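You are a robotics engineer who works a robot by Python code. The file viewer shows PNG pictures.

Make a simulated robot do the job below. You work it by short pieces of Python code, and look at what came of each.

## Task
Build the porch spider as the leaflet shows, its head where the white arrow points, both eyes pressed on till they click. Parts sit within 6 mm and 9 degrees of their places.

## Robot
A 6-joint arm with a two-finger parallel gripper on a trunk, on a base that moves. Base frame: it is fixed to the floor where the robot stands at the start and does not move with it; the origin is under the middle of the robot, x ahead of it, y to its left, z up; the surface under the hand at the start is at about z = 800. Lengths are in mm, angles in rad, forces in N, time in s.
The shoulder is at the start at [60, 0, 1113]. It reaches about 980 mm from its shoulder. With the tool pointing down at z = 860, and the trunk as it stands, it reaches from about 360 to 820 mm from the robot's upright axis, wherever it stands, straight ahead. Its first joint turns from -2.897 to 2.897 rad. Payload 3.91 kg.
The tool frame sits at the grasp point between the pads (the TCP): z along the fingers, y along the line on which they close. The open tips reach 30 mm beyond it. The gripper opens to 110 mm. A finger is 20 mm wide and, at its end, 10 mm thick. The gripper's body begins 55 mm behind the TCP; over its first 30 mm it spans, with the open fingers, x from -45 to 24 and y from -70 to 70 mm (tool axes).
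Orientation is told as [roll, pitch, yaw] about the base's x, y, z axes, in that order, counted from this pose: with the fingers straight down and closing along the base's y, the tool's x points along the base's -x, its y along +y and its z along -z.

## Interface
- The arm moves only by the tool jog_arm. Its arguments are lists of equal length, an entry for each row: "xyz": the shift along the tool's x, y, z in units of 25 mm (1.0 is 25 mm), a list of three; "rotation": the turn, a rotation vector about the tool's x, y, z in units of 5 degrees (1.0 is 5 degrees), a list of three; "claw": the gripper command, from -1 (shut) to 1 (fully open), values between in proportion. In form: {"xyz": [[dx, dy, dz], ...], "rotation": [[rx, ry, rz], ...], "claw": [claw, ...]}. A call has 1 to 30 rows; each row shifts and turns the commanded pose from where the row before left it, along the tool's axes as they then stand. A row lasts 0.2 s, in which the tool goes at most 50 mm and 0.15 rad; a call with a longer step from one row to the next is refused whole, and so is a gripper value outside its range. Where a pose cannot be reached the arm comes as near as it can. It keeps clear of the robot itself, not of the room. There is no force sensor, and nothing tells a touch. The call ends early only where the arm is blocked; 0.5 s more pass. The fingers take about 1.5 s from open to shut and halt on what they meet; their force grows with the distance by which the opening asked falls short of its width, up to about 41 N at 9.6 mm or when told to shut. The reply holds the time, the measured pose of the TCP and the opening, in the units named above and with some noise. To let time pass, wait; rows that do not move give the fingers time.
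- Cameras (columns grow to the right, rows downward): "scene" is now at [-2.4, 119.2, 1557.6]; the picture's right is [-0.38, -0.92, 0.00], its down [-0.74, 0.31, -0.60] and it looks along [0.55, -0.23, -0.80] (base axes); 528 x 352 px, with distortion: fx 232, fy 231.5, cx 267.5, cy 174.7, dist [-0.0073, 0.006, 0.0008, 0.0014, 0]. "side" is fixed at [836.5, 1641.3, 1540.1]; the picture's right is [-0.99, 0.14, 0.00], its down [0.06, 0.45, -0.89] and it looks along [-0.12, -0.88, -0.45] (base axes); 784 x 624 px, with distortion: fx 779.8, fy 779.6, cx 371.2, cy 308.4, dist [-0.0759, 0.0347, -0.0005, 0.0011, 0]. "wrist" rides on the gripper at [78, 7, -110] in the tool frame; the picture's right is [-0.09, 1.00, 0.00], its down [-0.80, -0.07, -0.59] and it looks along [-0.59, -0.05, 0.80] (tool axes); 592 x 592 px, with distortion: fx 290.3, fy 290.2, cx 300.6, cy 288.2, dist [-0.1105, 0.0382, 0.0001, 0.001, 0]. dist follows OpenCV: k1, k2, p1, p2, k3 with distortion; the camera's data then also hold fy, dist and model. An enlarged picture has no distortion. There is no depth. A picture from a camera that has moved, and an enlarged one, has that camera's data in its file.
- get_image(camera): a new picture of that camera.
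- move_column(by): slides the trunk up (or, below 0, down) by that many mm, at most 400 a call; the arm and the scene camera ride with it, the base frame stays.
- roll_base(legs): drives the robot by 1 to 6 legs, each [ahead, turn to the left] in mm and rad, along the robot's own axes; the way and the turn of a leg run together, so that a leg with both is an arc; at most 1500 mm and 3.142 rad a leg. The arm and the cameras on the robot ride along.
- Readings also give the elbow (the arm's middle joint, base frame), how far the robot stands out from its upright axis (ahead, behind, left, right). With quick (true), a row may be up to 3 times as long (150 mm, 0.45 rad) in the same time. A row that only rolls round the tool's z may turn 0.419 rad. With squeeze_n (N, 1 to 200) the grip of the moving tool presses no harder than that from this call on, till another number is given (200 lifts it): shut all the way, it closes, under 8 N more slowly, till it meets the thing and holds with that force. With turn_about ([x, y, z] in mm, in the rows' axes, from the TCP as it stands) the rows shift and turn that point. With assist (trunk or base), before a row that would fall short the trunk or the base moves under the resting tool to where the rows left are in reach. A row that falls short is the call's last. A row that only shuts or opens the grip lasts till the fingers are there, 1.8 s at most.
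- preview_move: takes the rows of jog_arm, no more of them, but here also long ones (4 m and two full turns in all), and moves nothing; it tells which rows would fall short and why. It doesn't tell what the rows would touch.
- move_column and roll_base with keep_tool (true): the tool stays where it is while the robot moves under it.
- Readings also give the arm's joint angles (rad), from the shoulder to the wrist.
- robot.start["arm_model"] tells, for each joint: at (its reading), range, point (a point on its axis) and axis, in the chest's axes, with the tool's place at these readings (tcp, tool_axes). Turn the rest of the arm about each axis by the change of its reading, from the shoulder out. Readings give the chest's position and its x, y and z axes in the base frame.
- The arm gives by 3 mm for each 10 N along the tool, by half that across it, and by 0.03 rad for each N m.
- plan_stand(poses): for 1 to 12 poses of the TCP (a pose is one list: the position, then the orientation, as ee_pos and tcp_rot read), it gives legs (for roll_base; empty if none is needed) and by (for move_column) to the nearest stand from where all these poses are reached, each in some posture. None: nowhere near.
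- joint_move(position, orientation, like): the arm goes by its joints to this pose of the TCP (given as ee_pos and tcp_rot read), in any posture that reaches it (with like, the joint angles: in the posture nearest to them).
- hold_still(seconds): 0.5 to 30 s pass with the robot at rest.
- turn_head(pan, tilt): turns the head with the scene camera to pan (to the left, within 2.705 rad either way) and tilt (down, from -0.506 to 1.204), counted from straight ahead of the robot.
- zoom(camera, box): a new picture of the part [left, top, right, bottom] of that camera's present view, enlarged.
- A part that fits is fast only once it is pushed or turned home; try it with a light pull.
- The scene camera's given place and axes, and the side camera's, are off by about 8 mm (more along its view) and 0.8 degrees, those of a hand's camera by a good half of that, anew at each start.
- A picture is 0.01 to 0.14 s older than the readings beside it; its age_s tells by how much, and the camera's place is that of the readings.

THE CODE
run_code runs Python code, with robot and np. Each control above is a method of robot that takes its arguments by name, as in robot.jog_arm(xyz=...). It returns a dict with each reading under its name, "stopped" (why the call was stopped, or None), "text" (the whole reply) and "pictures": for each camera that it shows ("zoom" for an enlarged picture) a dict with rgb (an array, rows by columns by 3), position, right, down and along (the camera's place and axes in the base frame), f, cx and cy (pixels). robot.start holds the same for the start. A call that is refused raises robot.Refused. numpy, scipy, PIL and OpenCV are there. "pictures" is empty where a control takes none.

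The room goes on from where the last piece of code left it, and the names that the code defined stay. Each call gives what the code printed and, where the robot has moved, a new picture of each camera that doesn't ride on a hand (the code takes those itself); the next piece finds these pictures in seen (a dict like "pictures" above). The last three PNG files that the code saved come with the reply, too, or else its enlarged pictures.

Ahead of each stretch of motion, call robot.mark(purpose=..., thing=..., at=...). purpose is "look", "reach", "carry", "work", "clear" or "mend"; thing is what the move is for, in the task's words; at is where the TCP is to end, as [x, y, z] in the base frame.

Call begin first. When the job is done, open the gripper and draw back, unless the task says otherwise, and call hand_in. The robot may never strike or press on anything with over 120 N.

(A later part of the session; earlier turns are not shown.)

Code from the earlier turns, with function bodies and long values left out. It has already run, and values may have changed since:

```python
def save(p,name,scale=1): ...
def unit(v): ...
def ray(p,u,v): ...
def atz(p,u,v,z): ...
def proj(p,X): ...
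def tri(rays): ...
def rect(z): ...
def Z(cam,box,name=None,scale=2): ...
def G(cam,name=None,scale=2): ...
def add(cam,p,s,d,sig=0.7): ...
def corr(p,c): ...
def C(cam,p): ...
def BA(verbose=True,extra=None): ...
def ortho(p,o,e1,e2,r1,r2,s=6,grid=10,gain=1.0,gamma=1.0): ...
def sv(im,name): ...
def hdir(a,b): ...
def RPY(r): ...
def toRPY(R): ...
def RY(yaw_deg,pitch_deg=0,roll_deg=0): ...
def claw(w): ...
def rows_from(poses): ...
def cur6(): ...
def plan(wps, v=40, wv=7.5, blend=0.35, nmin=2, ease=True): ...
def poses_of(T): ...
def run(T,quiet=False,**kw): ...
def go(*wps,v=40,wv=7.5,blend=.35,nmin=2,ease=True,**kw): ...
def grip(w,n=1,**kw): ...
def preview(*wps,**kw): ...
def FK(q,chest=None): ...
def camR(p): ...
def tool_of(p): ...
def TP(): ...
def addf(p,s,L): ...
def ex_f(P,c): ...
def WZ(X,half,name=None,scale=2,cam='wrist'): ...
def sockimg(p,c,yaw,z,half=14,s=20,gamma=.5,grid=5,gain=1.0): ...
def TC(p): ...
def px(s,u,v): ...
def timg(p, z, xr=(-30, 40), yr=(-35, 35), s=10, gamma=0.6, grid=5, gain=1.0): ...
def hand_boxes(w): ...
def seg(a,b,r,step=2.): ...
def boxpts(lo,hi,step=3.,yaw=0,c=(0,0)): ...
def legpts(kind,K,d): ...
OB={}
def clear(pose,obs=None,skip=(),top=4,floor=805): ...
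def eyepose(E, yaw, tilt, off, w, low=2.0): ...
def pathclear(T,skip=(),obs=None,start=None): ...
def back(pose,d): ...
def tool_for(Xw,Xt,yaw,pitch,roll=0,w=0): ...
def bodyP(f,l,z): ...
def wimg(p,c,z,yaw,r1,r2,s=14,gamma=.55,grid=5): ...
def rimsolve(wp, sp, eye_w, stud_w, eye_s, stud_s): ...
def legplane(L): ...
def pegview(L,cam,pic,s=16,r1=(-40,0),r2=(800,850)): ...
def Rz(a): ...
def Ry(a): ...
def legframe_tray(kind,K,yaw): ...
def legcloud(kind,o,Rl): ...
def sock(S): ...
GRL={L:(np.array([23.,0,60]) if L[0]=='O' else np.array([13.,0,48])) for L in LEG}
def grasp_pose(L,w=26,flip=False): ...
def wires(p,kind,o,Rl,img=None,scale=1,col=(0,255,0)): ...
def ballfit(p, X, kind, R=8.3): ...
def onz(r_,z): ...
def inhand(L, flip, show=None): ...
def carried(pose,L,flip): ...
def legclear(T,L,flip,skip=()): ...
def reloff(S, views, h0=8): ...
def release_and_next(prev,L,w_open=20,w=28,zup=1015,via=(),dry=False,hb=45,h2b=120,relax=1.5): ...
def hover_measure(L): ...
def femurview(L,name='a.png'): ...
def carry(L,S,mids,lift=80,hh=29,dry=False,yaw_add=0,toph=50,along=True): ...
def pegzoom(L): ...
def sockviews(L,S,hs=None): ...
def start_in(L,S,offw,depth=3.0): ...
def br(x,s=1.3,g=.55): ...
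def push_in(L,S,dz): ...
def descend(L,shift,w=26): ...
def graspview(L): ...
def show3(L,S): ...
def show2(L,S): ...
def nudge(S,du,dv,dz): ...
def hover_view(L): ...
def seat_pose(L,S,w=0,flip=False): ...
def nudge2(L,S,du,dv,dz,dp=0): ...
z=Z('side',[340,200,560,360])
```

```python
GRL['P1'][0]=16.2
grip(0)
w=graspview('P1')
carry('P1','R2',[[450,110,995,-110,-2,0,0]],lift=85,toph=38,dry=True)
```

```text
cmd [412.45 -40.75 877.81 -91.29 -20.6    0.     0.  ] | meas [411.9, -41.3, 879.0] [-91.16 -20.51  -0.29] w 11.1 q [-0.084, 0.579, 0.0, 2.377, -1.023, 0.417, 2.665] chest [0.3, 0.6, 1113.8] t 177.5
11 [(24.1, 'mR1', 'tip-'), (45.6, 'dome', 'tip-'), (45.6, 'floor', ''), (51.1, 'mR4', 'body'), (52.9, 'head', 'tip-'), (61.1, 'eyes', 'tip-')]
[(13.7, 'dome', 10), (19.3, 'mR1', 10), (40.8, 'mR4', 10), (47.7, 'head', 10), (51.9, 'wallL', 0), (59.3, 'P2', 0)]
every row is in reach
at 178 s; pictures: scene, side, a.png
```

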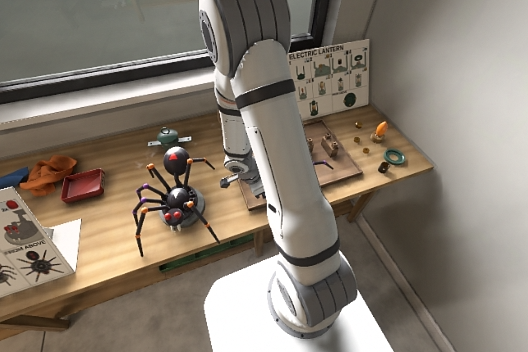

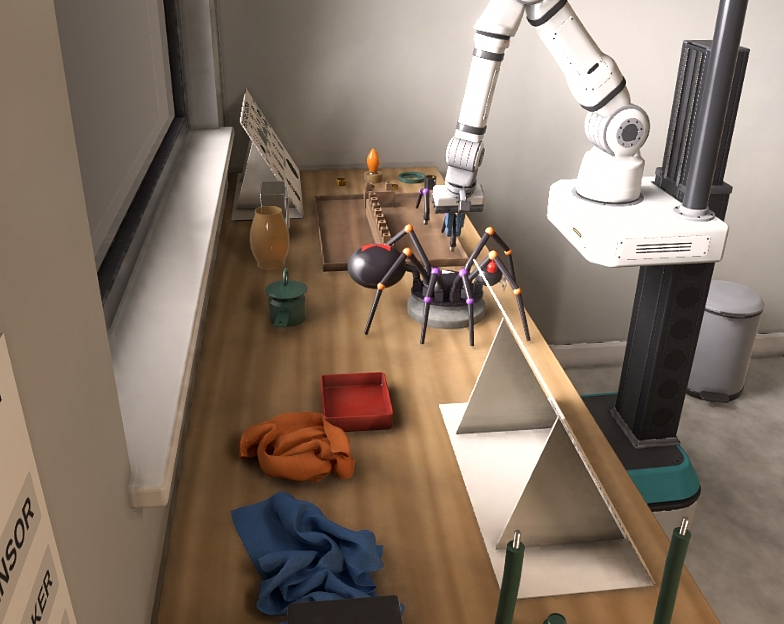

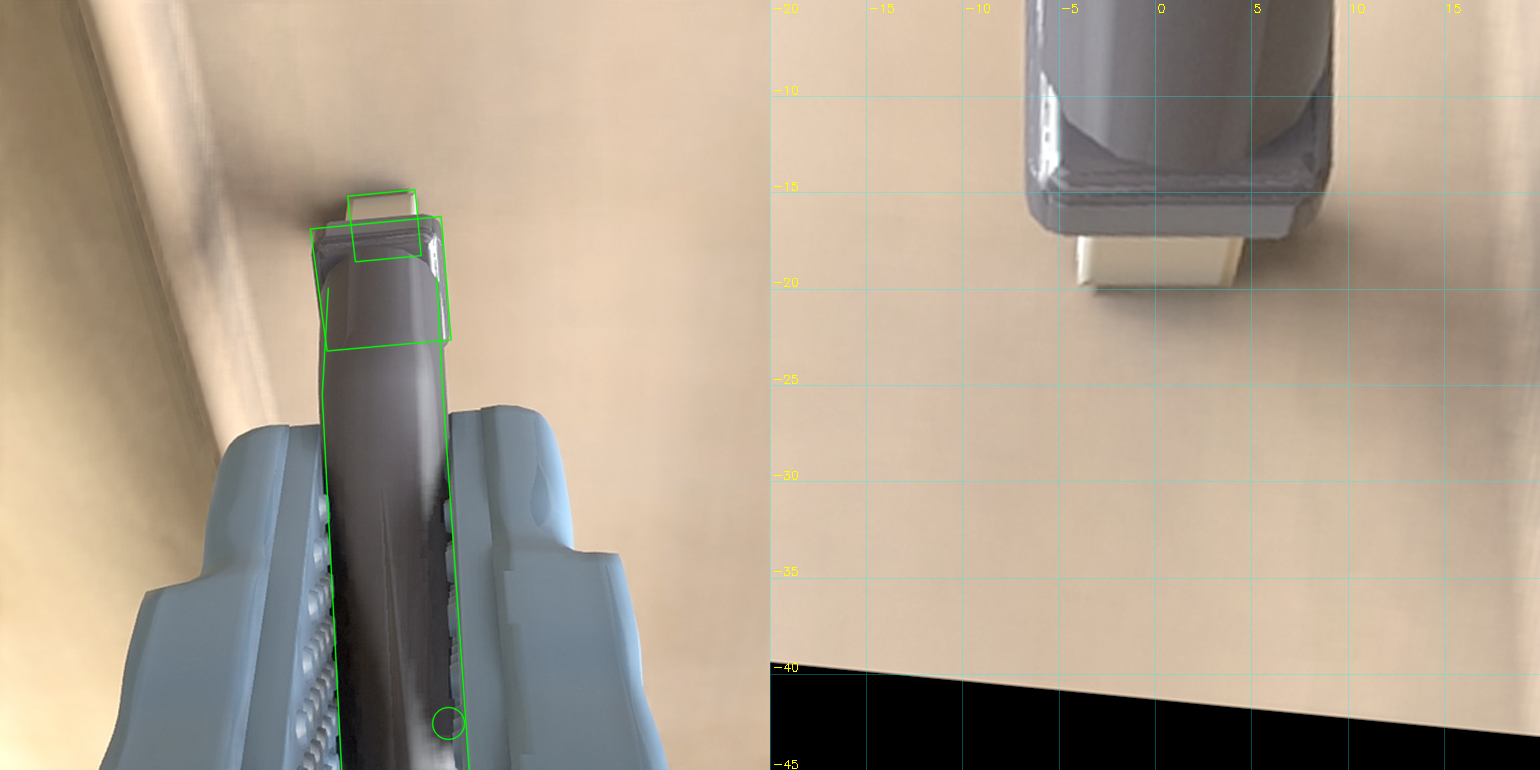

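```python
carry('P1','R2',[[450,110,995,-110,-2,0,0]],lift=85,toph=38)
w,sd,sc=show3('P1','R2')
```

```text
cmd [ 460.63  183.9   946.63 -118.8     1.9     0.      0.  ] | meas [459.1, 185.7, 946.4] [-118.66    2.01   -0.23] w 11.1 q [-0.422, 0.471, 0.0, 2.143, 0.049, 0.501, 2.449] chest [0.4, 0.7, 1113.8] t 180.1
[ 458.716  183.797  946.133 -118.463    1.949   -0.176]
at 180 s; pictures: scene, side, a.png, b.png, c.png
```

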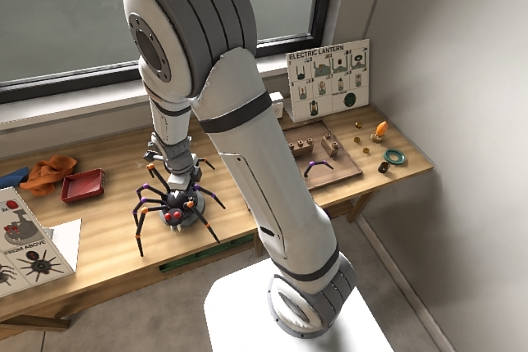

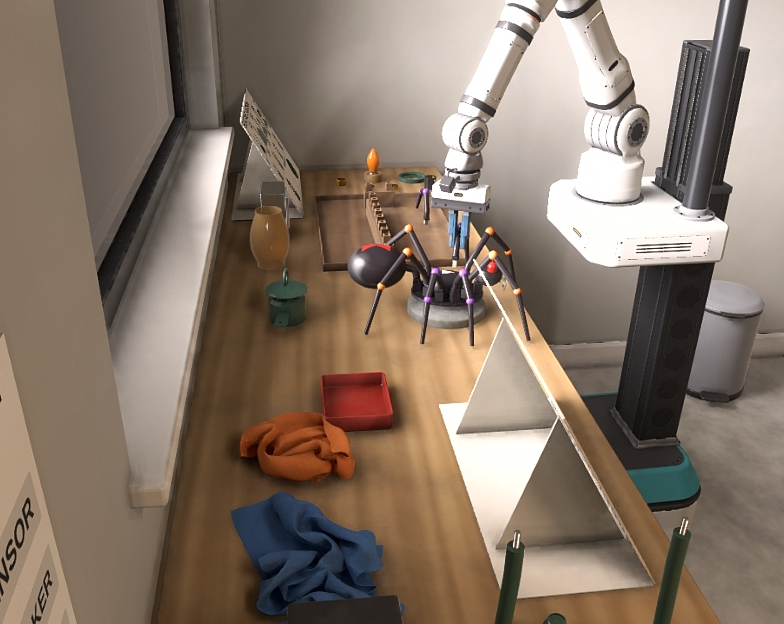

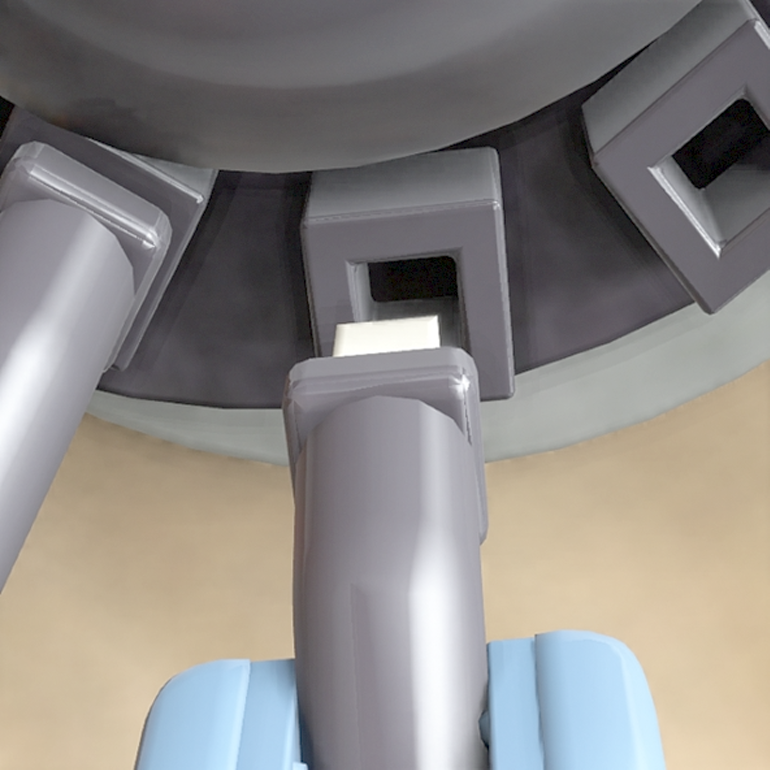

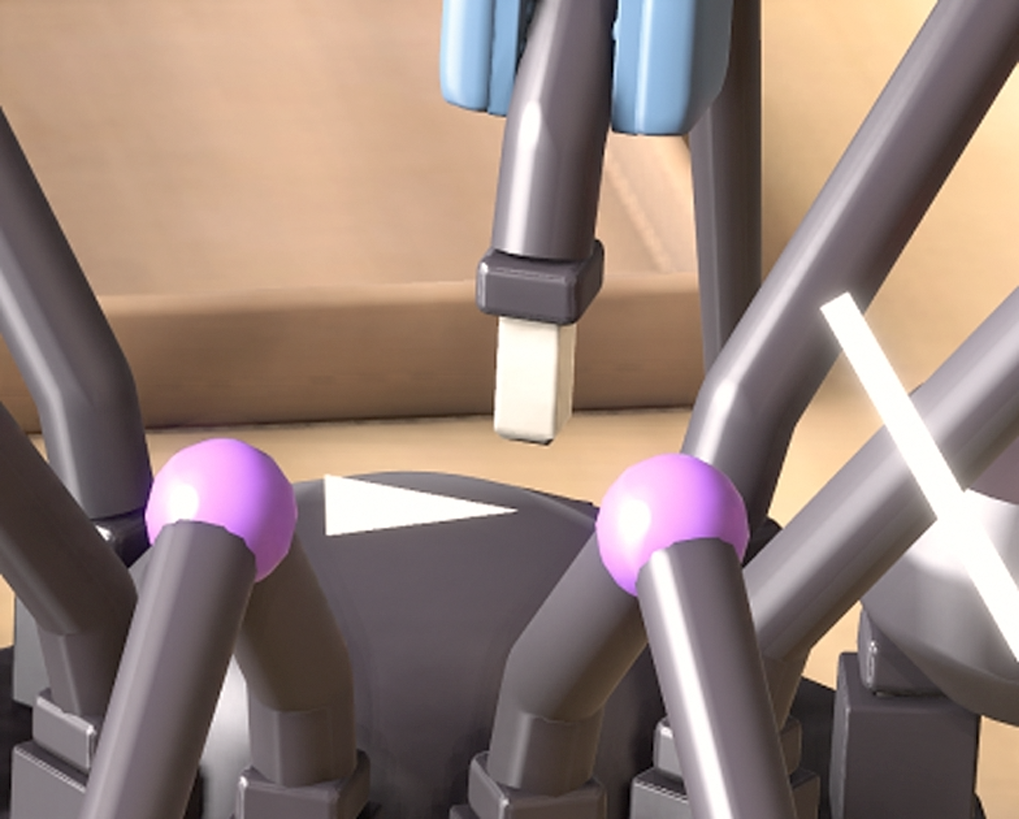

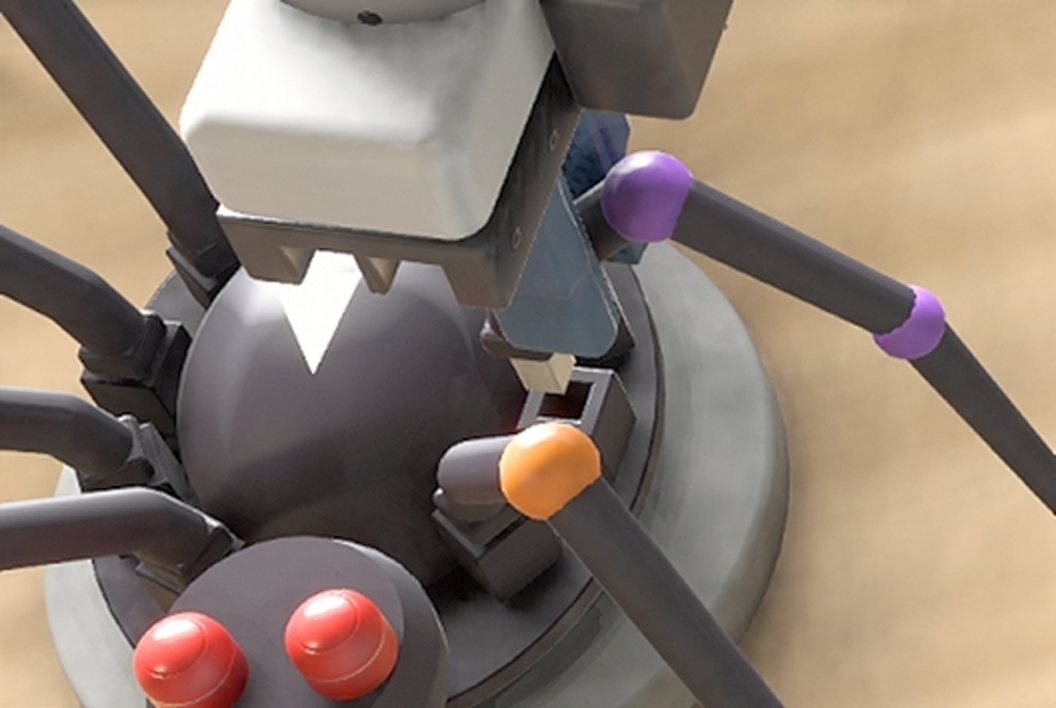

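```python
off,offw=reloff('R2',[
 ('wrist',w,1.3,{(-1,-1,4.9):(346,262),(-1,1,4.9):(463,249),(-1,-1,8.2):(303,224),(-1,1,8.2):(497,204),(1,1,8.2):(513,397)},{(-1,-1,4):(337,323),(-1,1,4):(437,316)}),
 ('scene',sc,2,{(1,1,8.2):(613,370),(1,1,4.9):(594,383),(1,-1,4.9):(581,419)},{(1,-1,4):(563,392),(-1,-1,4):(528,388),(1,1,4):(575,362)})])
print(off,offw)
```

```text
wrist socket px shift [6.7 5.4] spread mm [0.12 0.2 ]
scene socket px shift [ 0.9 -0.5] spread mm [0.19 0.35]
res mm [ 0.02  0.11  0.07 -0.06  0.14  0.24 -0.34  0.22  0.13 -0.39]
[ 0.717 -1.239 12.227] [-1.431 -0.032 12.227]
at 180 s; pictures: none, as the robot has not moved
```

```python
start_in('P1','R2',offw*[.8,.8,1],depth=0.3)
w,sd,sc=sockviews('P1','R2'); sv(np.hstack([br(w),br(sc,2.2,.7)[:770,200:950]]),'a.png')
```

```text
cmd [ 461.78  183.93  935.6  -118.8     1.9     0.      0.  ] | meas [460.2, 184.0, 935.9] [-118.6     2.01   -0.11] w 11.1 q [-0.419, 0.494, 0.0, 2.143, 0.049, 0.478, 2.443] chest [0.2, 0.6, 1113.8] t 181.5
at 181 s; pictures: scene, side, a.png
```

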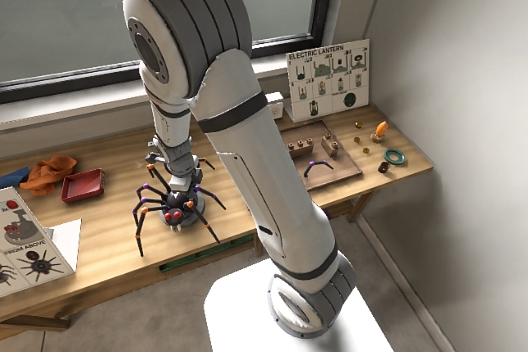

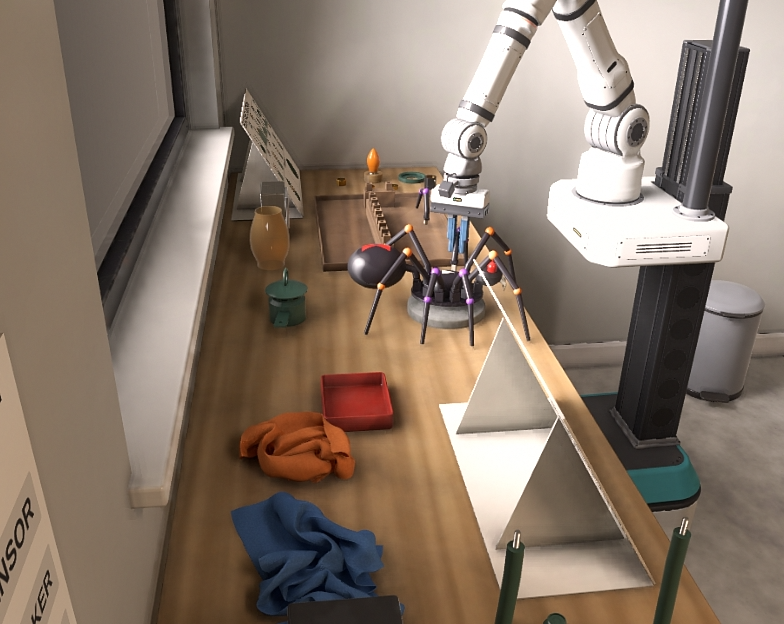

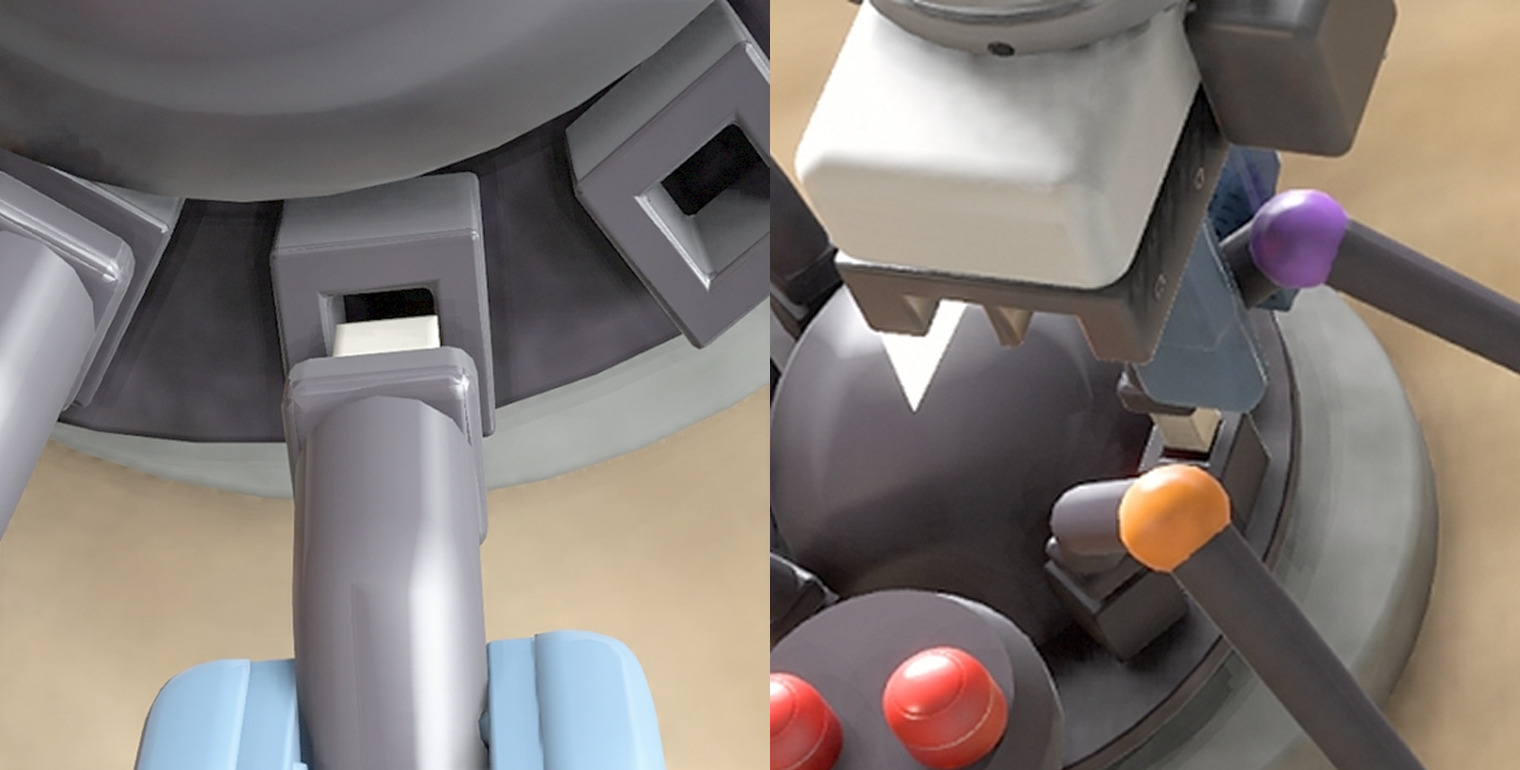

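```python
k=2/2.2
f=lambda u,v:((u-770+200)*k,v*k)
off,offw=reloff('R2',[
 ('wrist',w,1.3,{(-1,-1,4.9):(318,293),(-1,1,4.9):(439,280),(-1,-1,8.2):(273,255),(-1,1,8.2):(477,233),(1,1,8.2):(494,434)},{(-1,-1,4):(337,323),(-1,1,4):(437,316)}),
 ('scene',sc,2,{(1,1,8.2):f(1244,408),(1,-1,4.9):f(1207,461),(-1,-1,4.9):f(1160,456)},{(1,-1,4):f(1205,451),(-1,-1,4):f(1166,446),(1,1,4):f(1220,418)})],h0=2)
print(off,offw,TP())
```

```text
wrist socket px shift [-2. -4.] spread mm [0.1  0.16]
scene socket px shift [ 1.1 -0.8] spread mm [0.26 0.32]
res mm [-0.25 -0.07 -0.22 -0.24  0.38  0.02  0.09  0.14 -0.06 -0.54]
[0.958 0.282 2.269] [-0.214 -0.975  2.269] [ 459.853  184.068  936.3   -118.456    1.811   -0.082]
at 181 s; pictures: none, as the robot has not moved
```

```python
nudge2('P1','R2',-0.7,-0.4,6.5)
w,sd,sc=sockviews('P1','R2'); sv(np.hstack([br(w),br(sc,2.2,.7)[:770,200:950]]),'a.png'); print(TP())
```

```text
cmd [ 461.77  184.73  929.1  -118.8     1.9     0.      0.  ] | meas [460.6, 185.3, 928.9] [-118.49    1.89   -0.11] w 11.1 q [-0.422, 0.511, 0.0, 2.142, 0.051, 0.464, 2.445] chest [0.3, 0.8, 1113.8] t 182.4
[ 459.373  184.845  930.125 -118.461    1.802   -0.18 ]
at 182 s; pictures: scene, side, a.png
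```

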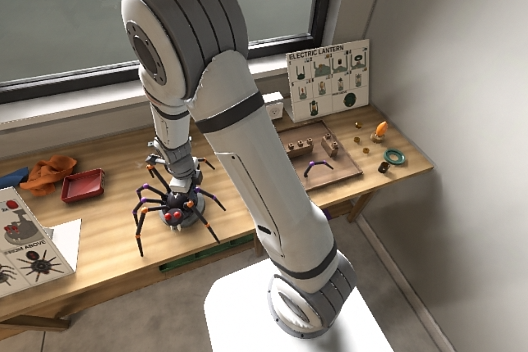

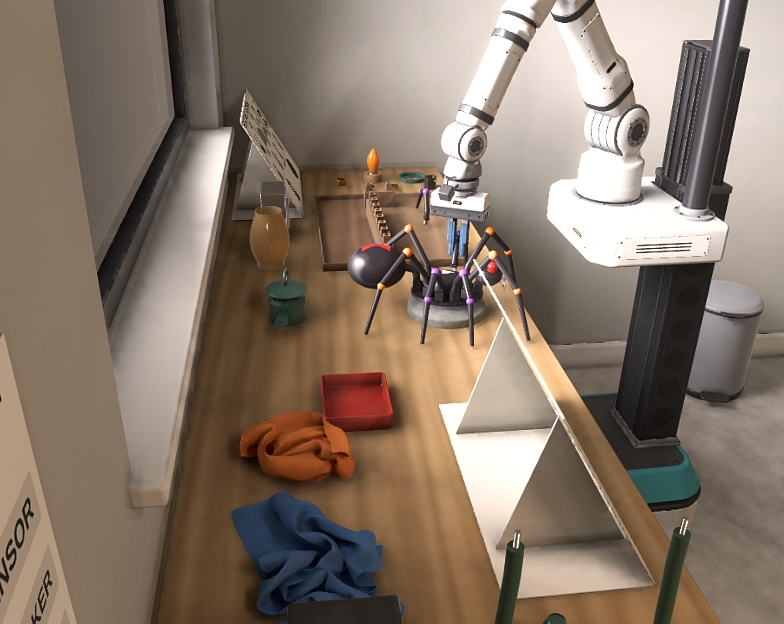

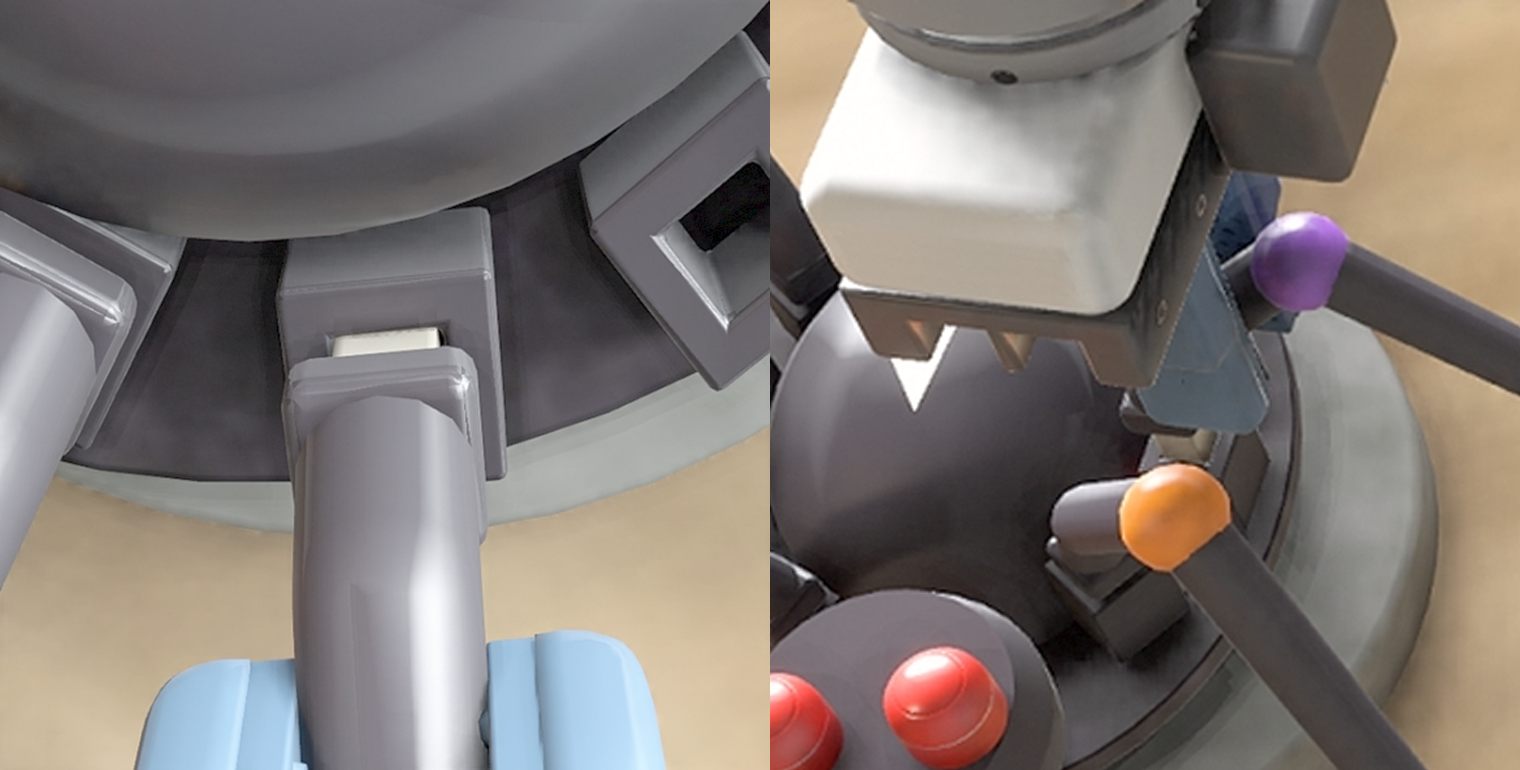

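```python
push_in('P1','R2',14.1); print(TP())
```

```text
cmd [ 461.77  184.73  915.   -118.8     1.9     0.      0.  ] | meas [460.3, 184.0, 917.2] [-118.54    2.12   -0.29] w 11.1 q [-0.419, 0.538, 0.0, 2.145, 0.059, 0.431, 2.433] chest [0.1, 0.6, 1113.9] t 183.7
[ 458.982  182.269  917.84  -118.394    2.096   -0.143]
at 184 s; pictures: scene, side, a.png
```

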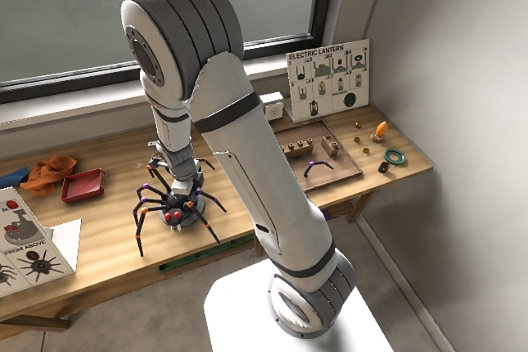

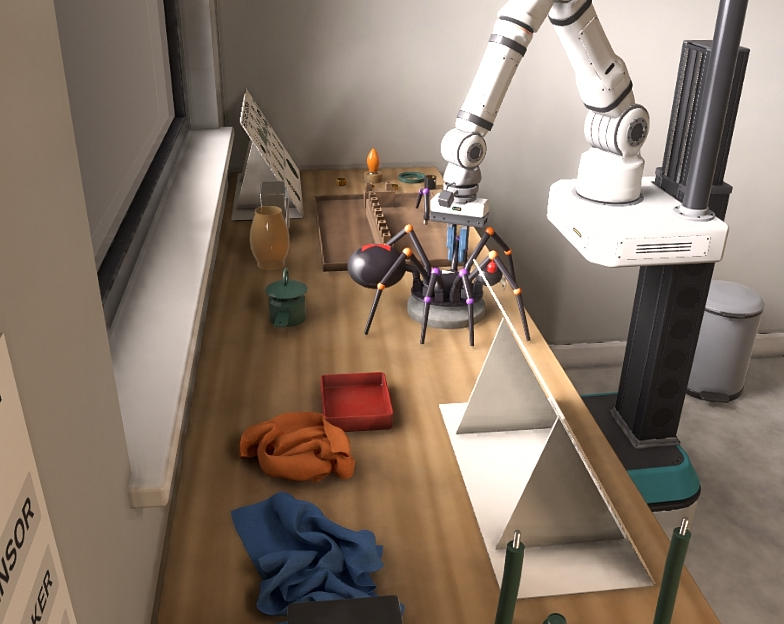

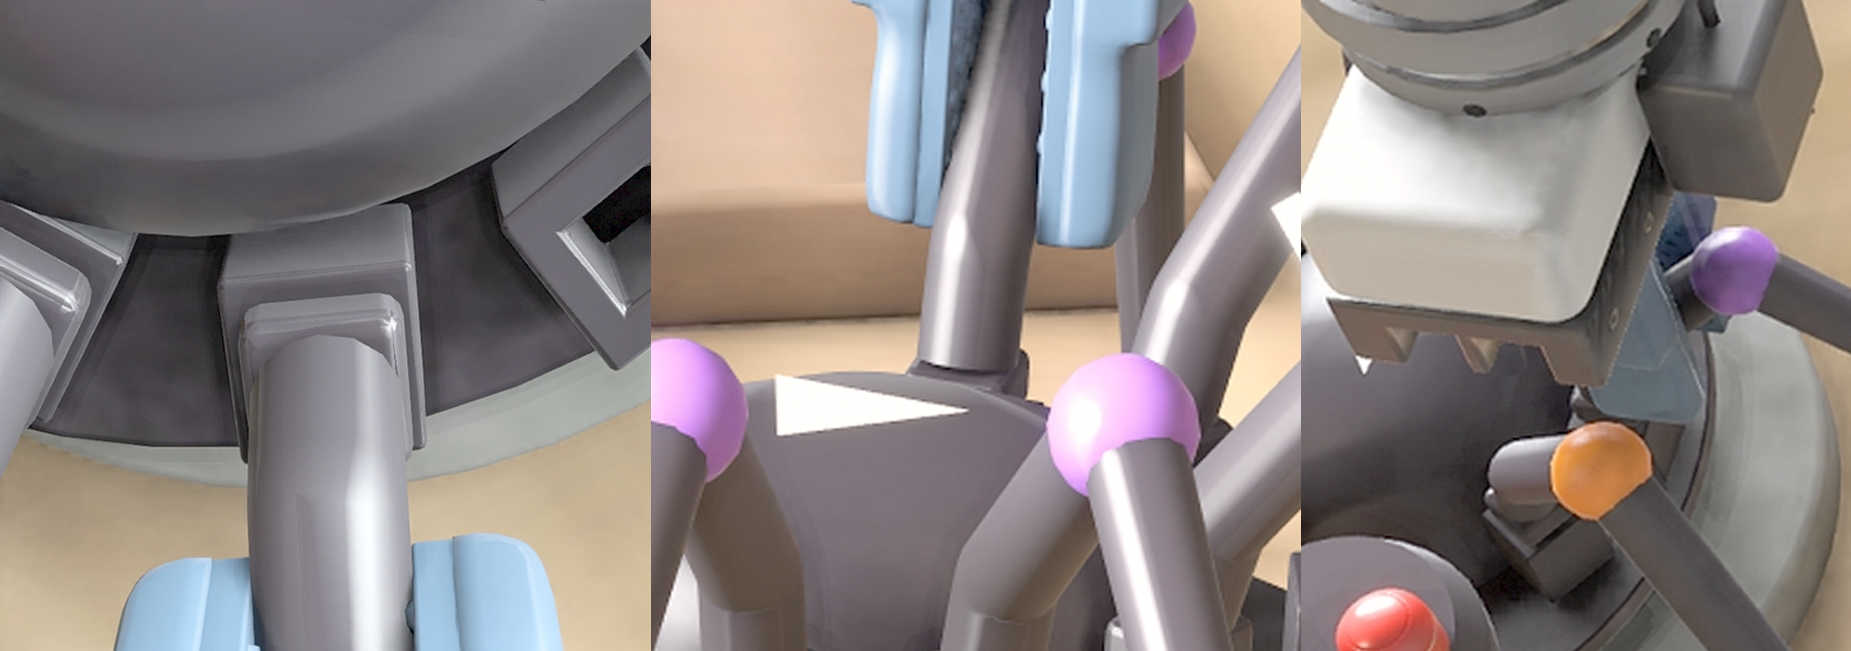

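```python
release_and_next('P1','P2',w_open=19,w=28,zup=1010,via=(),dry=True)
```

```text
14 [(-6.0, 'mR2', 'tip-'), (10.6, 'P2', 'tip+'), (11.9, 'mR1', 'body'), (26.7, 'dome', 'tip-'), (33.4, 'mR4', 'body'), (46.7, 'head', 'tip-')]
every row is in reach
at 184 s; pictures: scene, side
```

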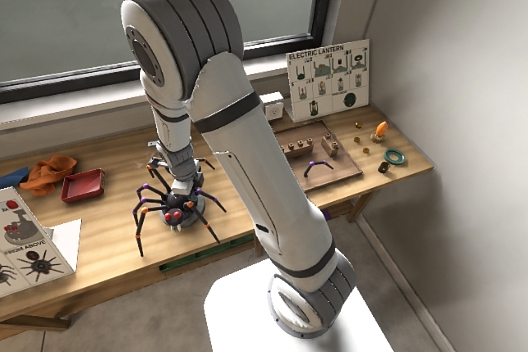

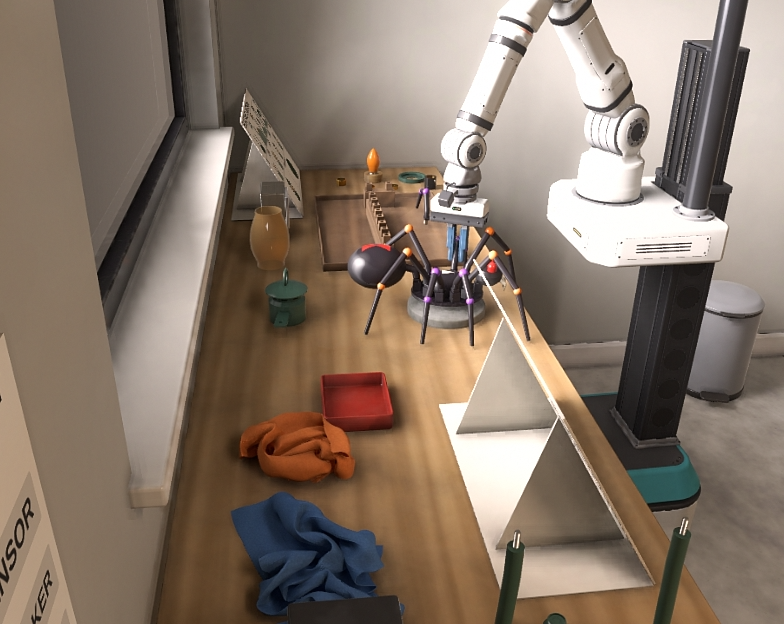

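```python
print(OB['mR2'][:,2].max(), (OB['mR2'][:,2]+OB['mR2'][:,3]).max())
release_and_next('P1','P2',w_open=19,w=28,zup=1022,via=())
wz=hover_view('P2')
z=Z('scene',[125,140,245,260]); sv(br(z,2,.8),'b.png')
```

```text
927.0444198460553 935.3444198460553
15 [(1.6, 'mR2', 'tip-'), (9.4, 'mR1', 'tip-'), (10.6, 'P2', 'tip+'), (27.4, 'dome', 'tip-'), (34.0, 'mR4', 'body'), (38.7, 'head', 'tip-')]
cmd [ 439.08 -208.8   919.72  -89.35  -20.6     0.     28.  ] | meas [438.3, -209.2, 922.0] [-89.27 -20.28   0.06] w 27.3 q [0.353, 0.513, 0.0, 2.25, -0.953, 0.408, 2.094] chest [0.3, 0.6, 1113.8] t 188.0
[ 436.415 -210.796  921.094  -89.127  -20.358    0.113]
tool - cmd [-2.668 -1.999  1.377]
at 188 s; pictures: scene, side, a.png, b.png
```

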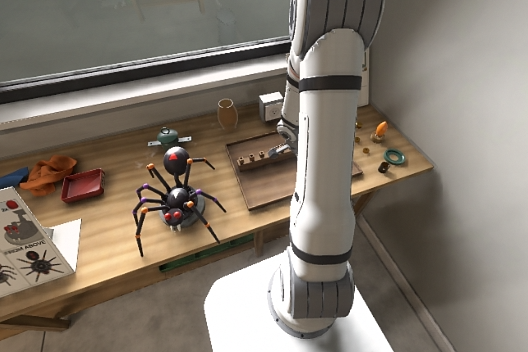

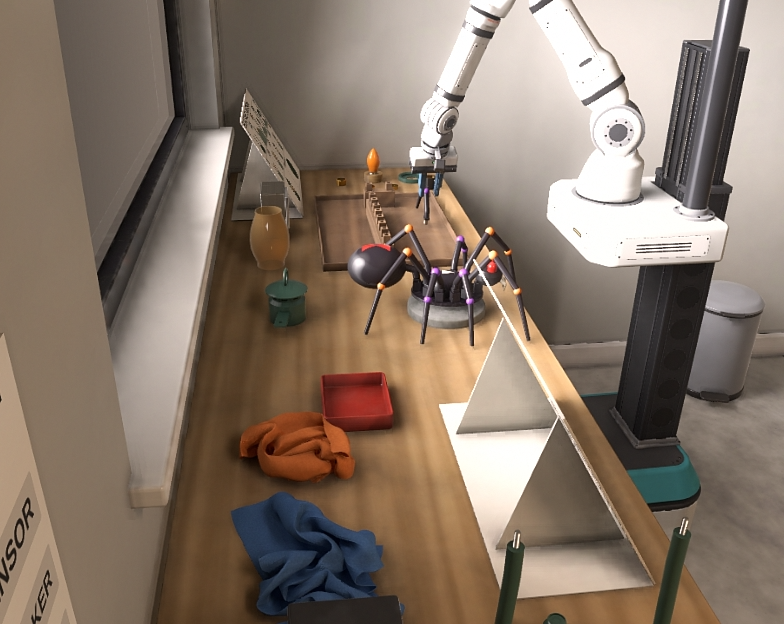

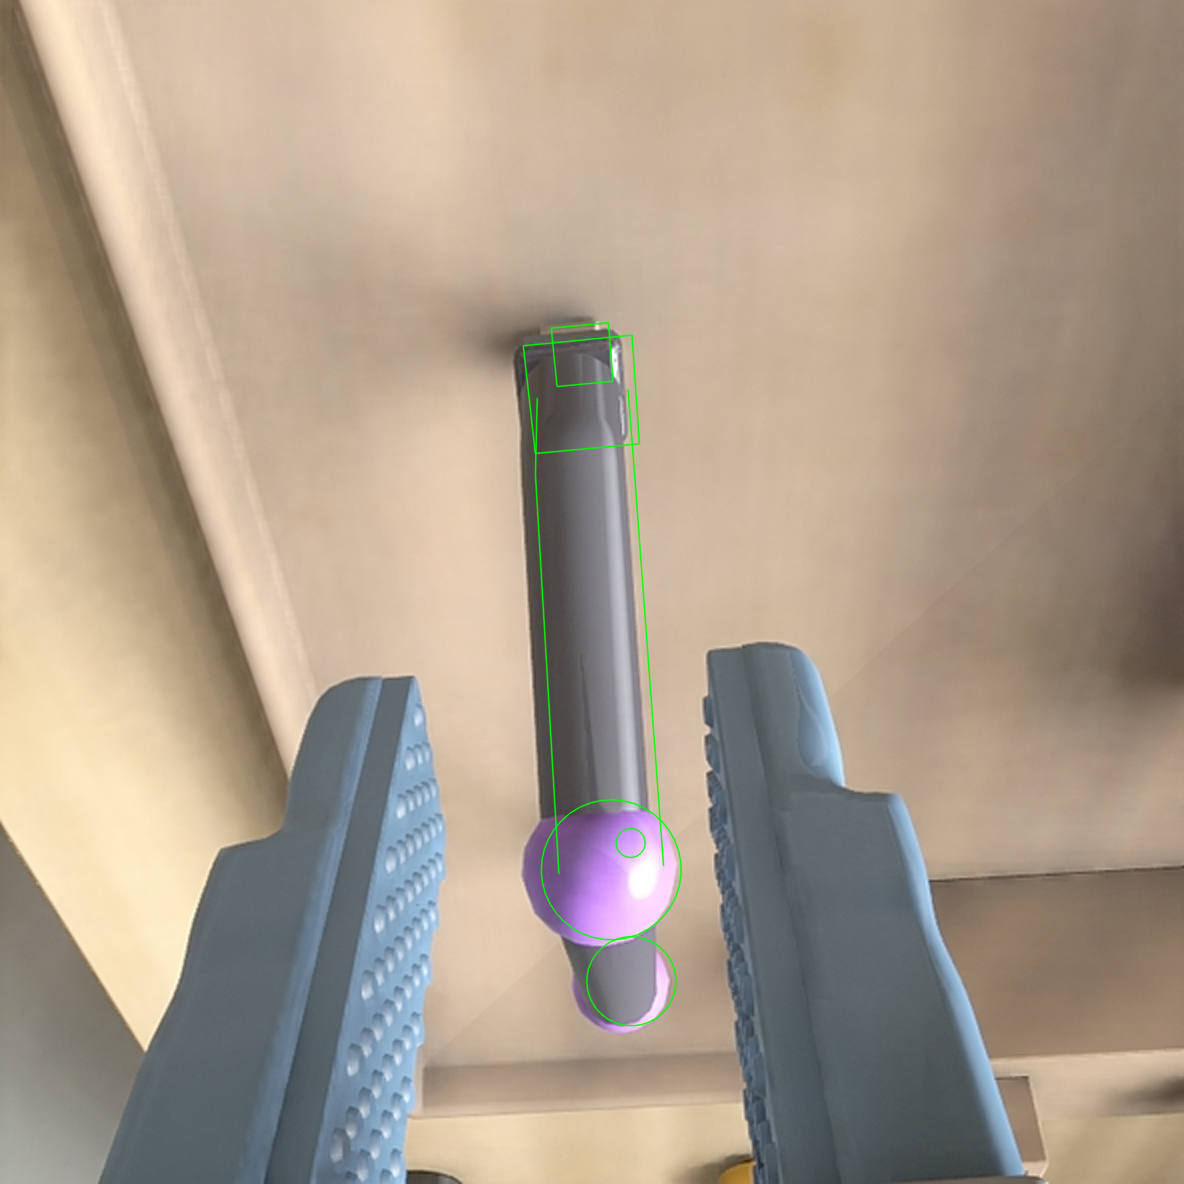

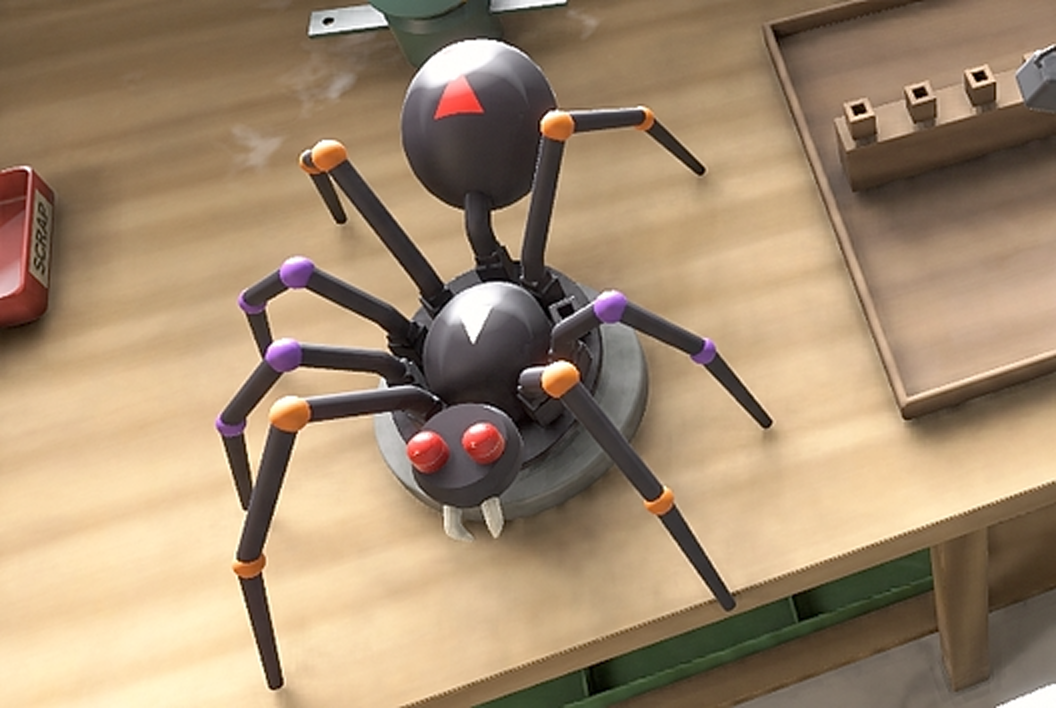

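```python
w=descend('P2',[0.6,1.3,-0.5])
```

```text
cmd [ 439.86 -223.33  877.09  -89.35  -20.6     0.     26.  ] | meas [438.5, -223.8, 878.5] [-89.27 -20.34   0.06] w 27.3 q [0.384, 0.63, 0.0, 2.224, -1.169, 0.354, 2.295] chest [0.1, 0.6, 1113.8] t 189.5
[ 438.572 -224.363  877.002  -89.146  -20.411    0.057]
at 189 s; pictures: scene, side, a.png
```

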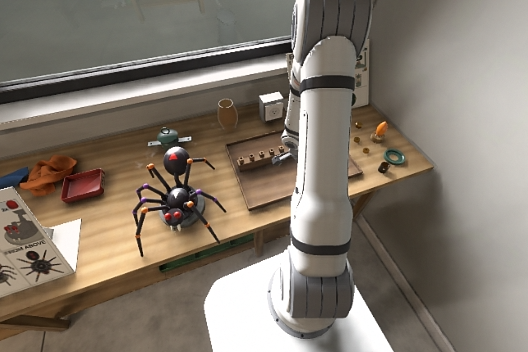

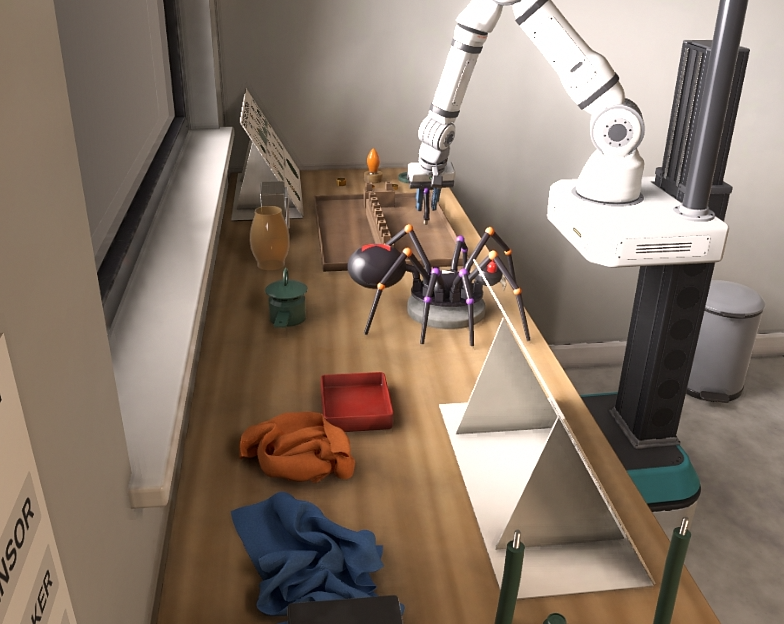

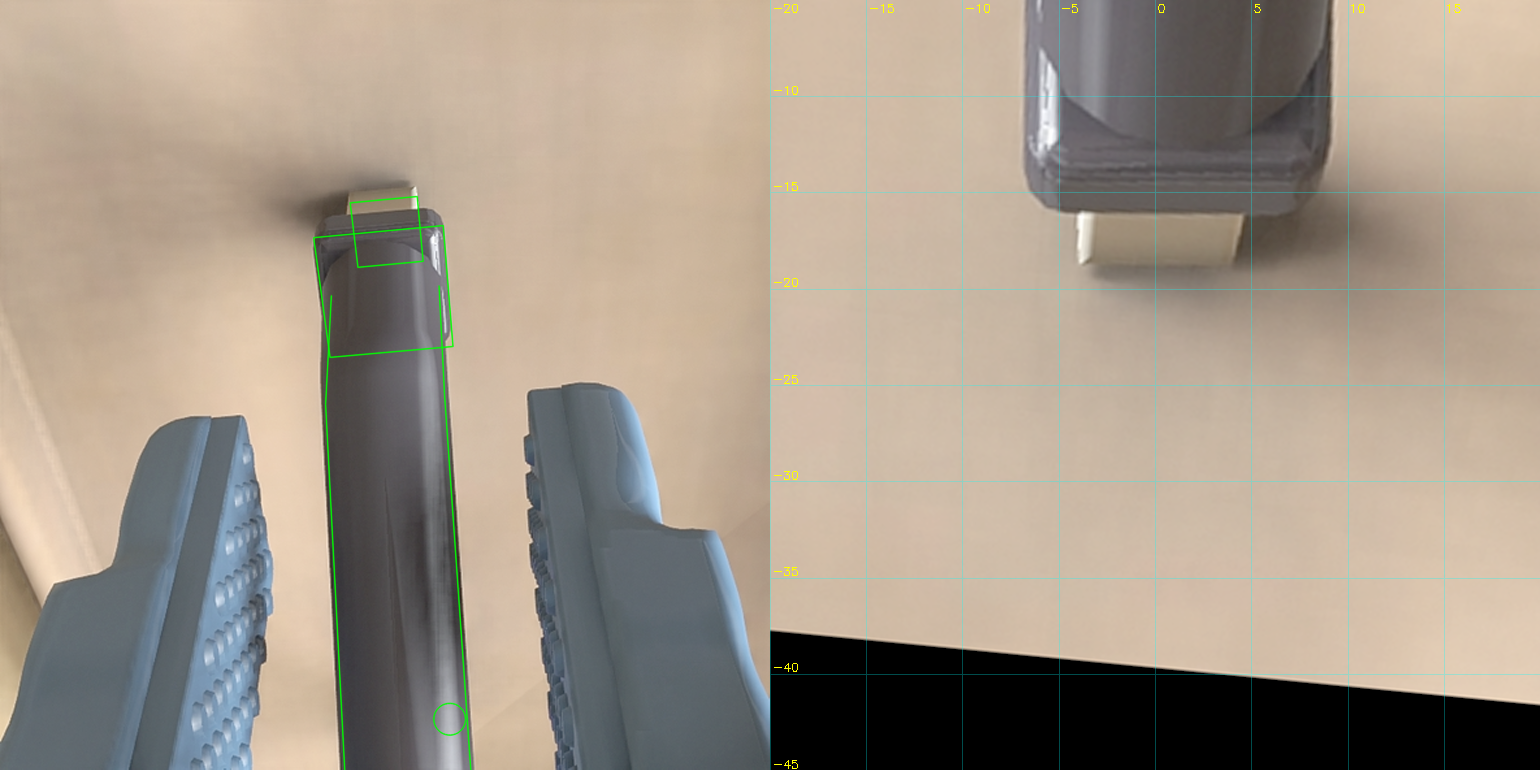

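```python
GRL['P2'][0]=14.6
grip(0)
w=graspview('P2')
carry('P2','R3',[[500,80,1000,-84.2,0,0,0]],lift=85,toph=45,dry=True)
```

```text
cmd [ 439.86 -223.33  877.09  -89.35  -20.6    -0.      0.  ] | meas [438.6, -223.8, 878.3] [-89.27 -20.34   0.06] w 11.0 q [0.384, 0.63, 0.0, 2.224, -1.171, 0.354, 2.295] chest [0.2, 0.6, 1113.8] t 190.2
16 [(21.8, 'mR4', 'tip+'), (23.4, 'mR2', 'tip-'), (45.0, 'floor', ''), (45.1, 'dome', 'tip+'), (52.6, 'mR1', 'body'), (58.3, 'abd', 'tip+')]
[(13.9, 'dome', 15), (17.1, 'mR4', 15), (17.8, 'mR2', 15), (43.2, 'mR1', 15), (52.9, 'abd', 15), (59.0, 'rack', 11)]
every row is in reach
at 190 s; pictures: scene, side, a.png
```

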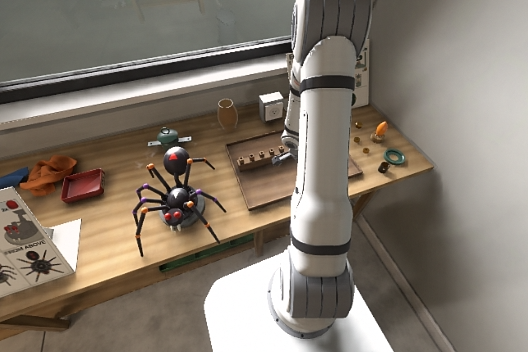

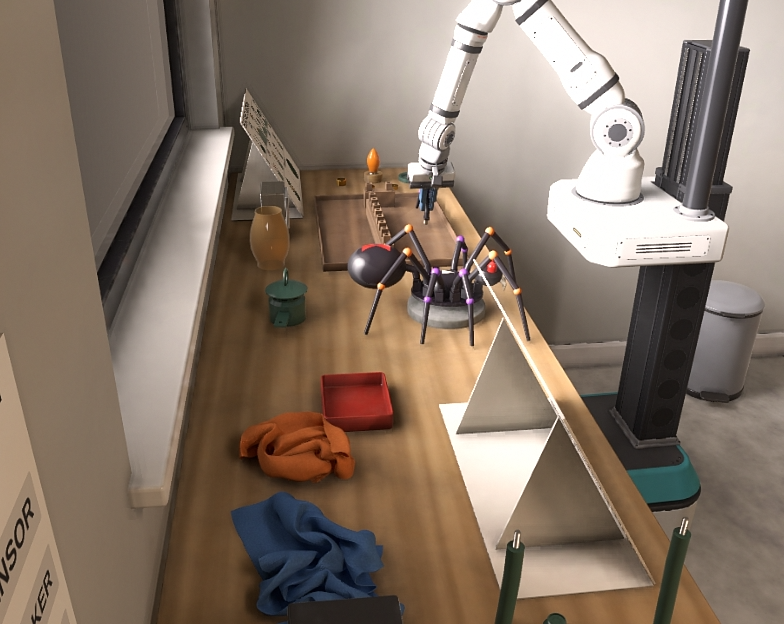

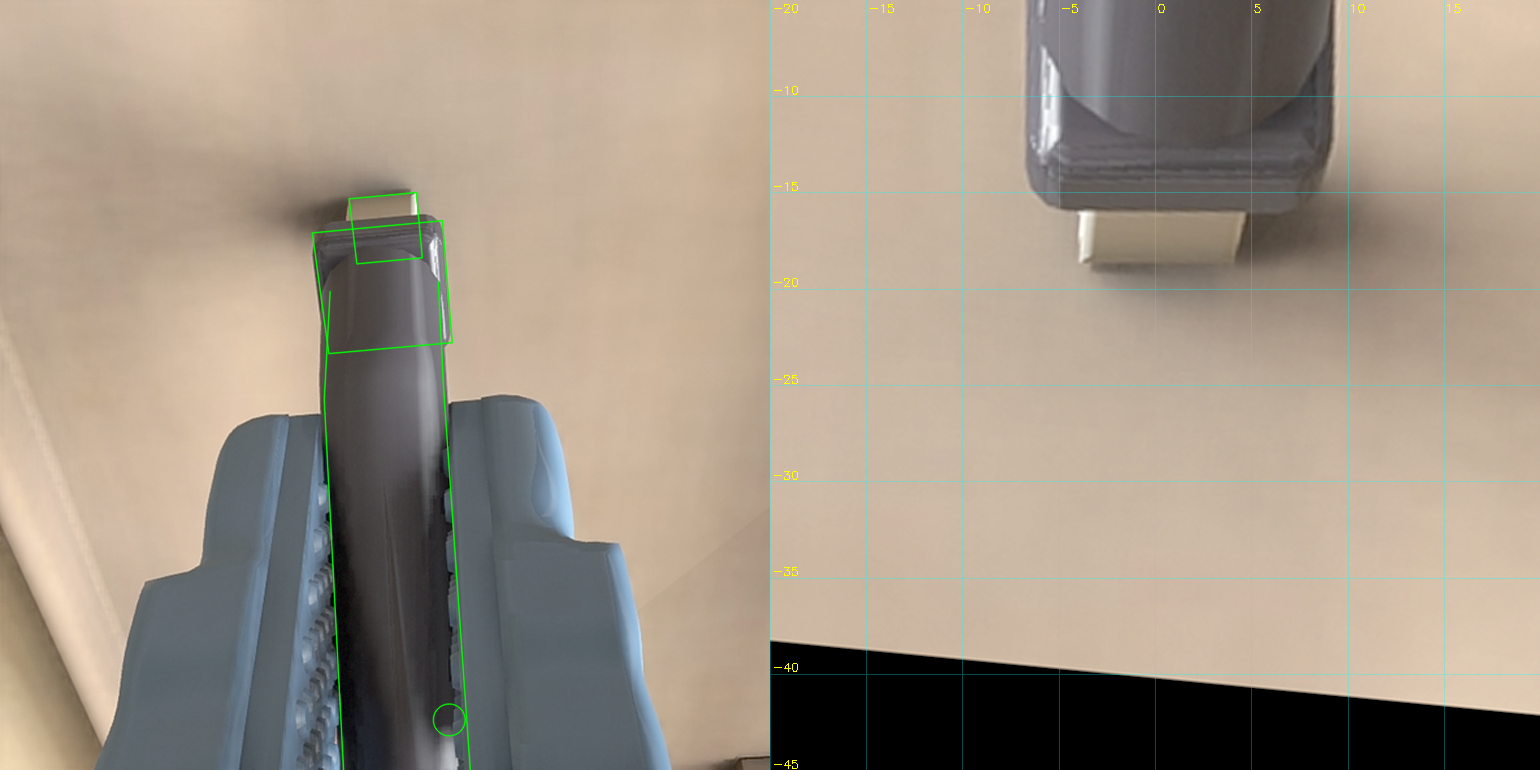

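```python
carry('P2','R3',[[500,80,1000,-84.2,0,0,0]],lift=85,toph=45)
w,sd,sc=show3('P2','R3')
```

```text
cmd [498.78 177.7  946.68 -84.2    1.9    0.     0.  ] | meas [496.9, 175.3, 947.6] [-84.17   1.95   0.  ] w 11.0 q [-0.368, 0.524, 0.0, 2.032, 0.059, 0.578, 1.785] chest [0.2, 0.6, 1113.8] t 193.9
[496.484 176.243 949.97  -83.928   1.894   0.095]
at 194 s; pictures: scene, side, a.png, b.png, c.png
```

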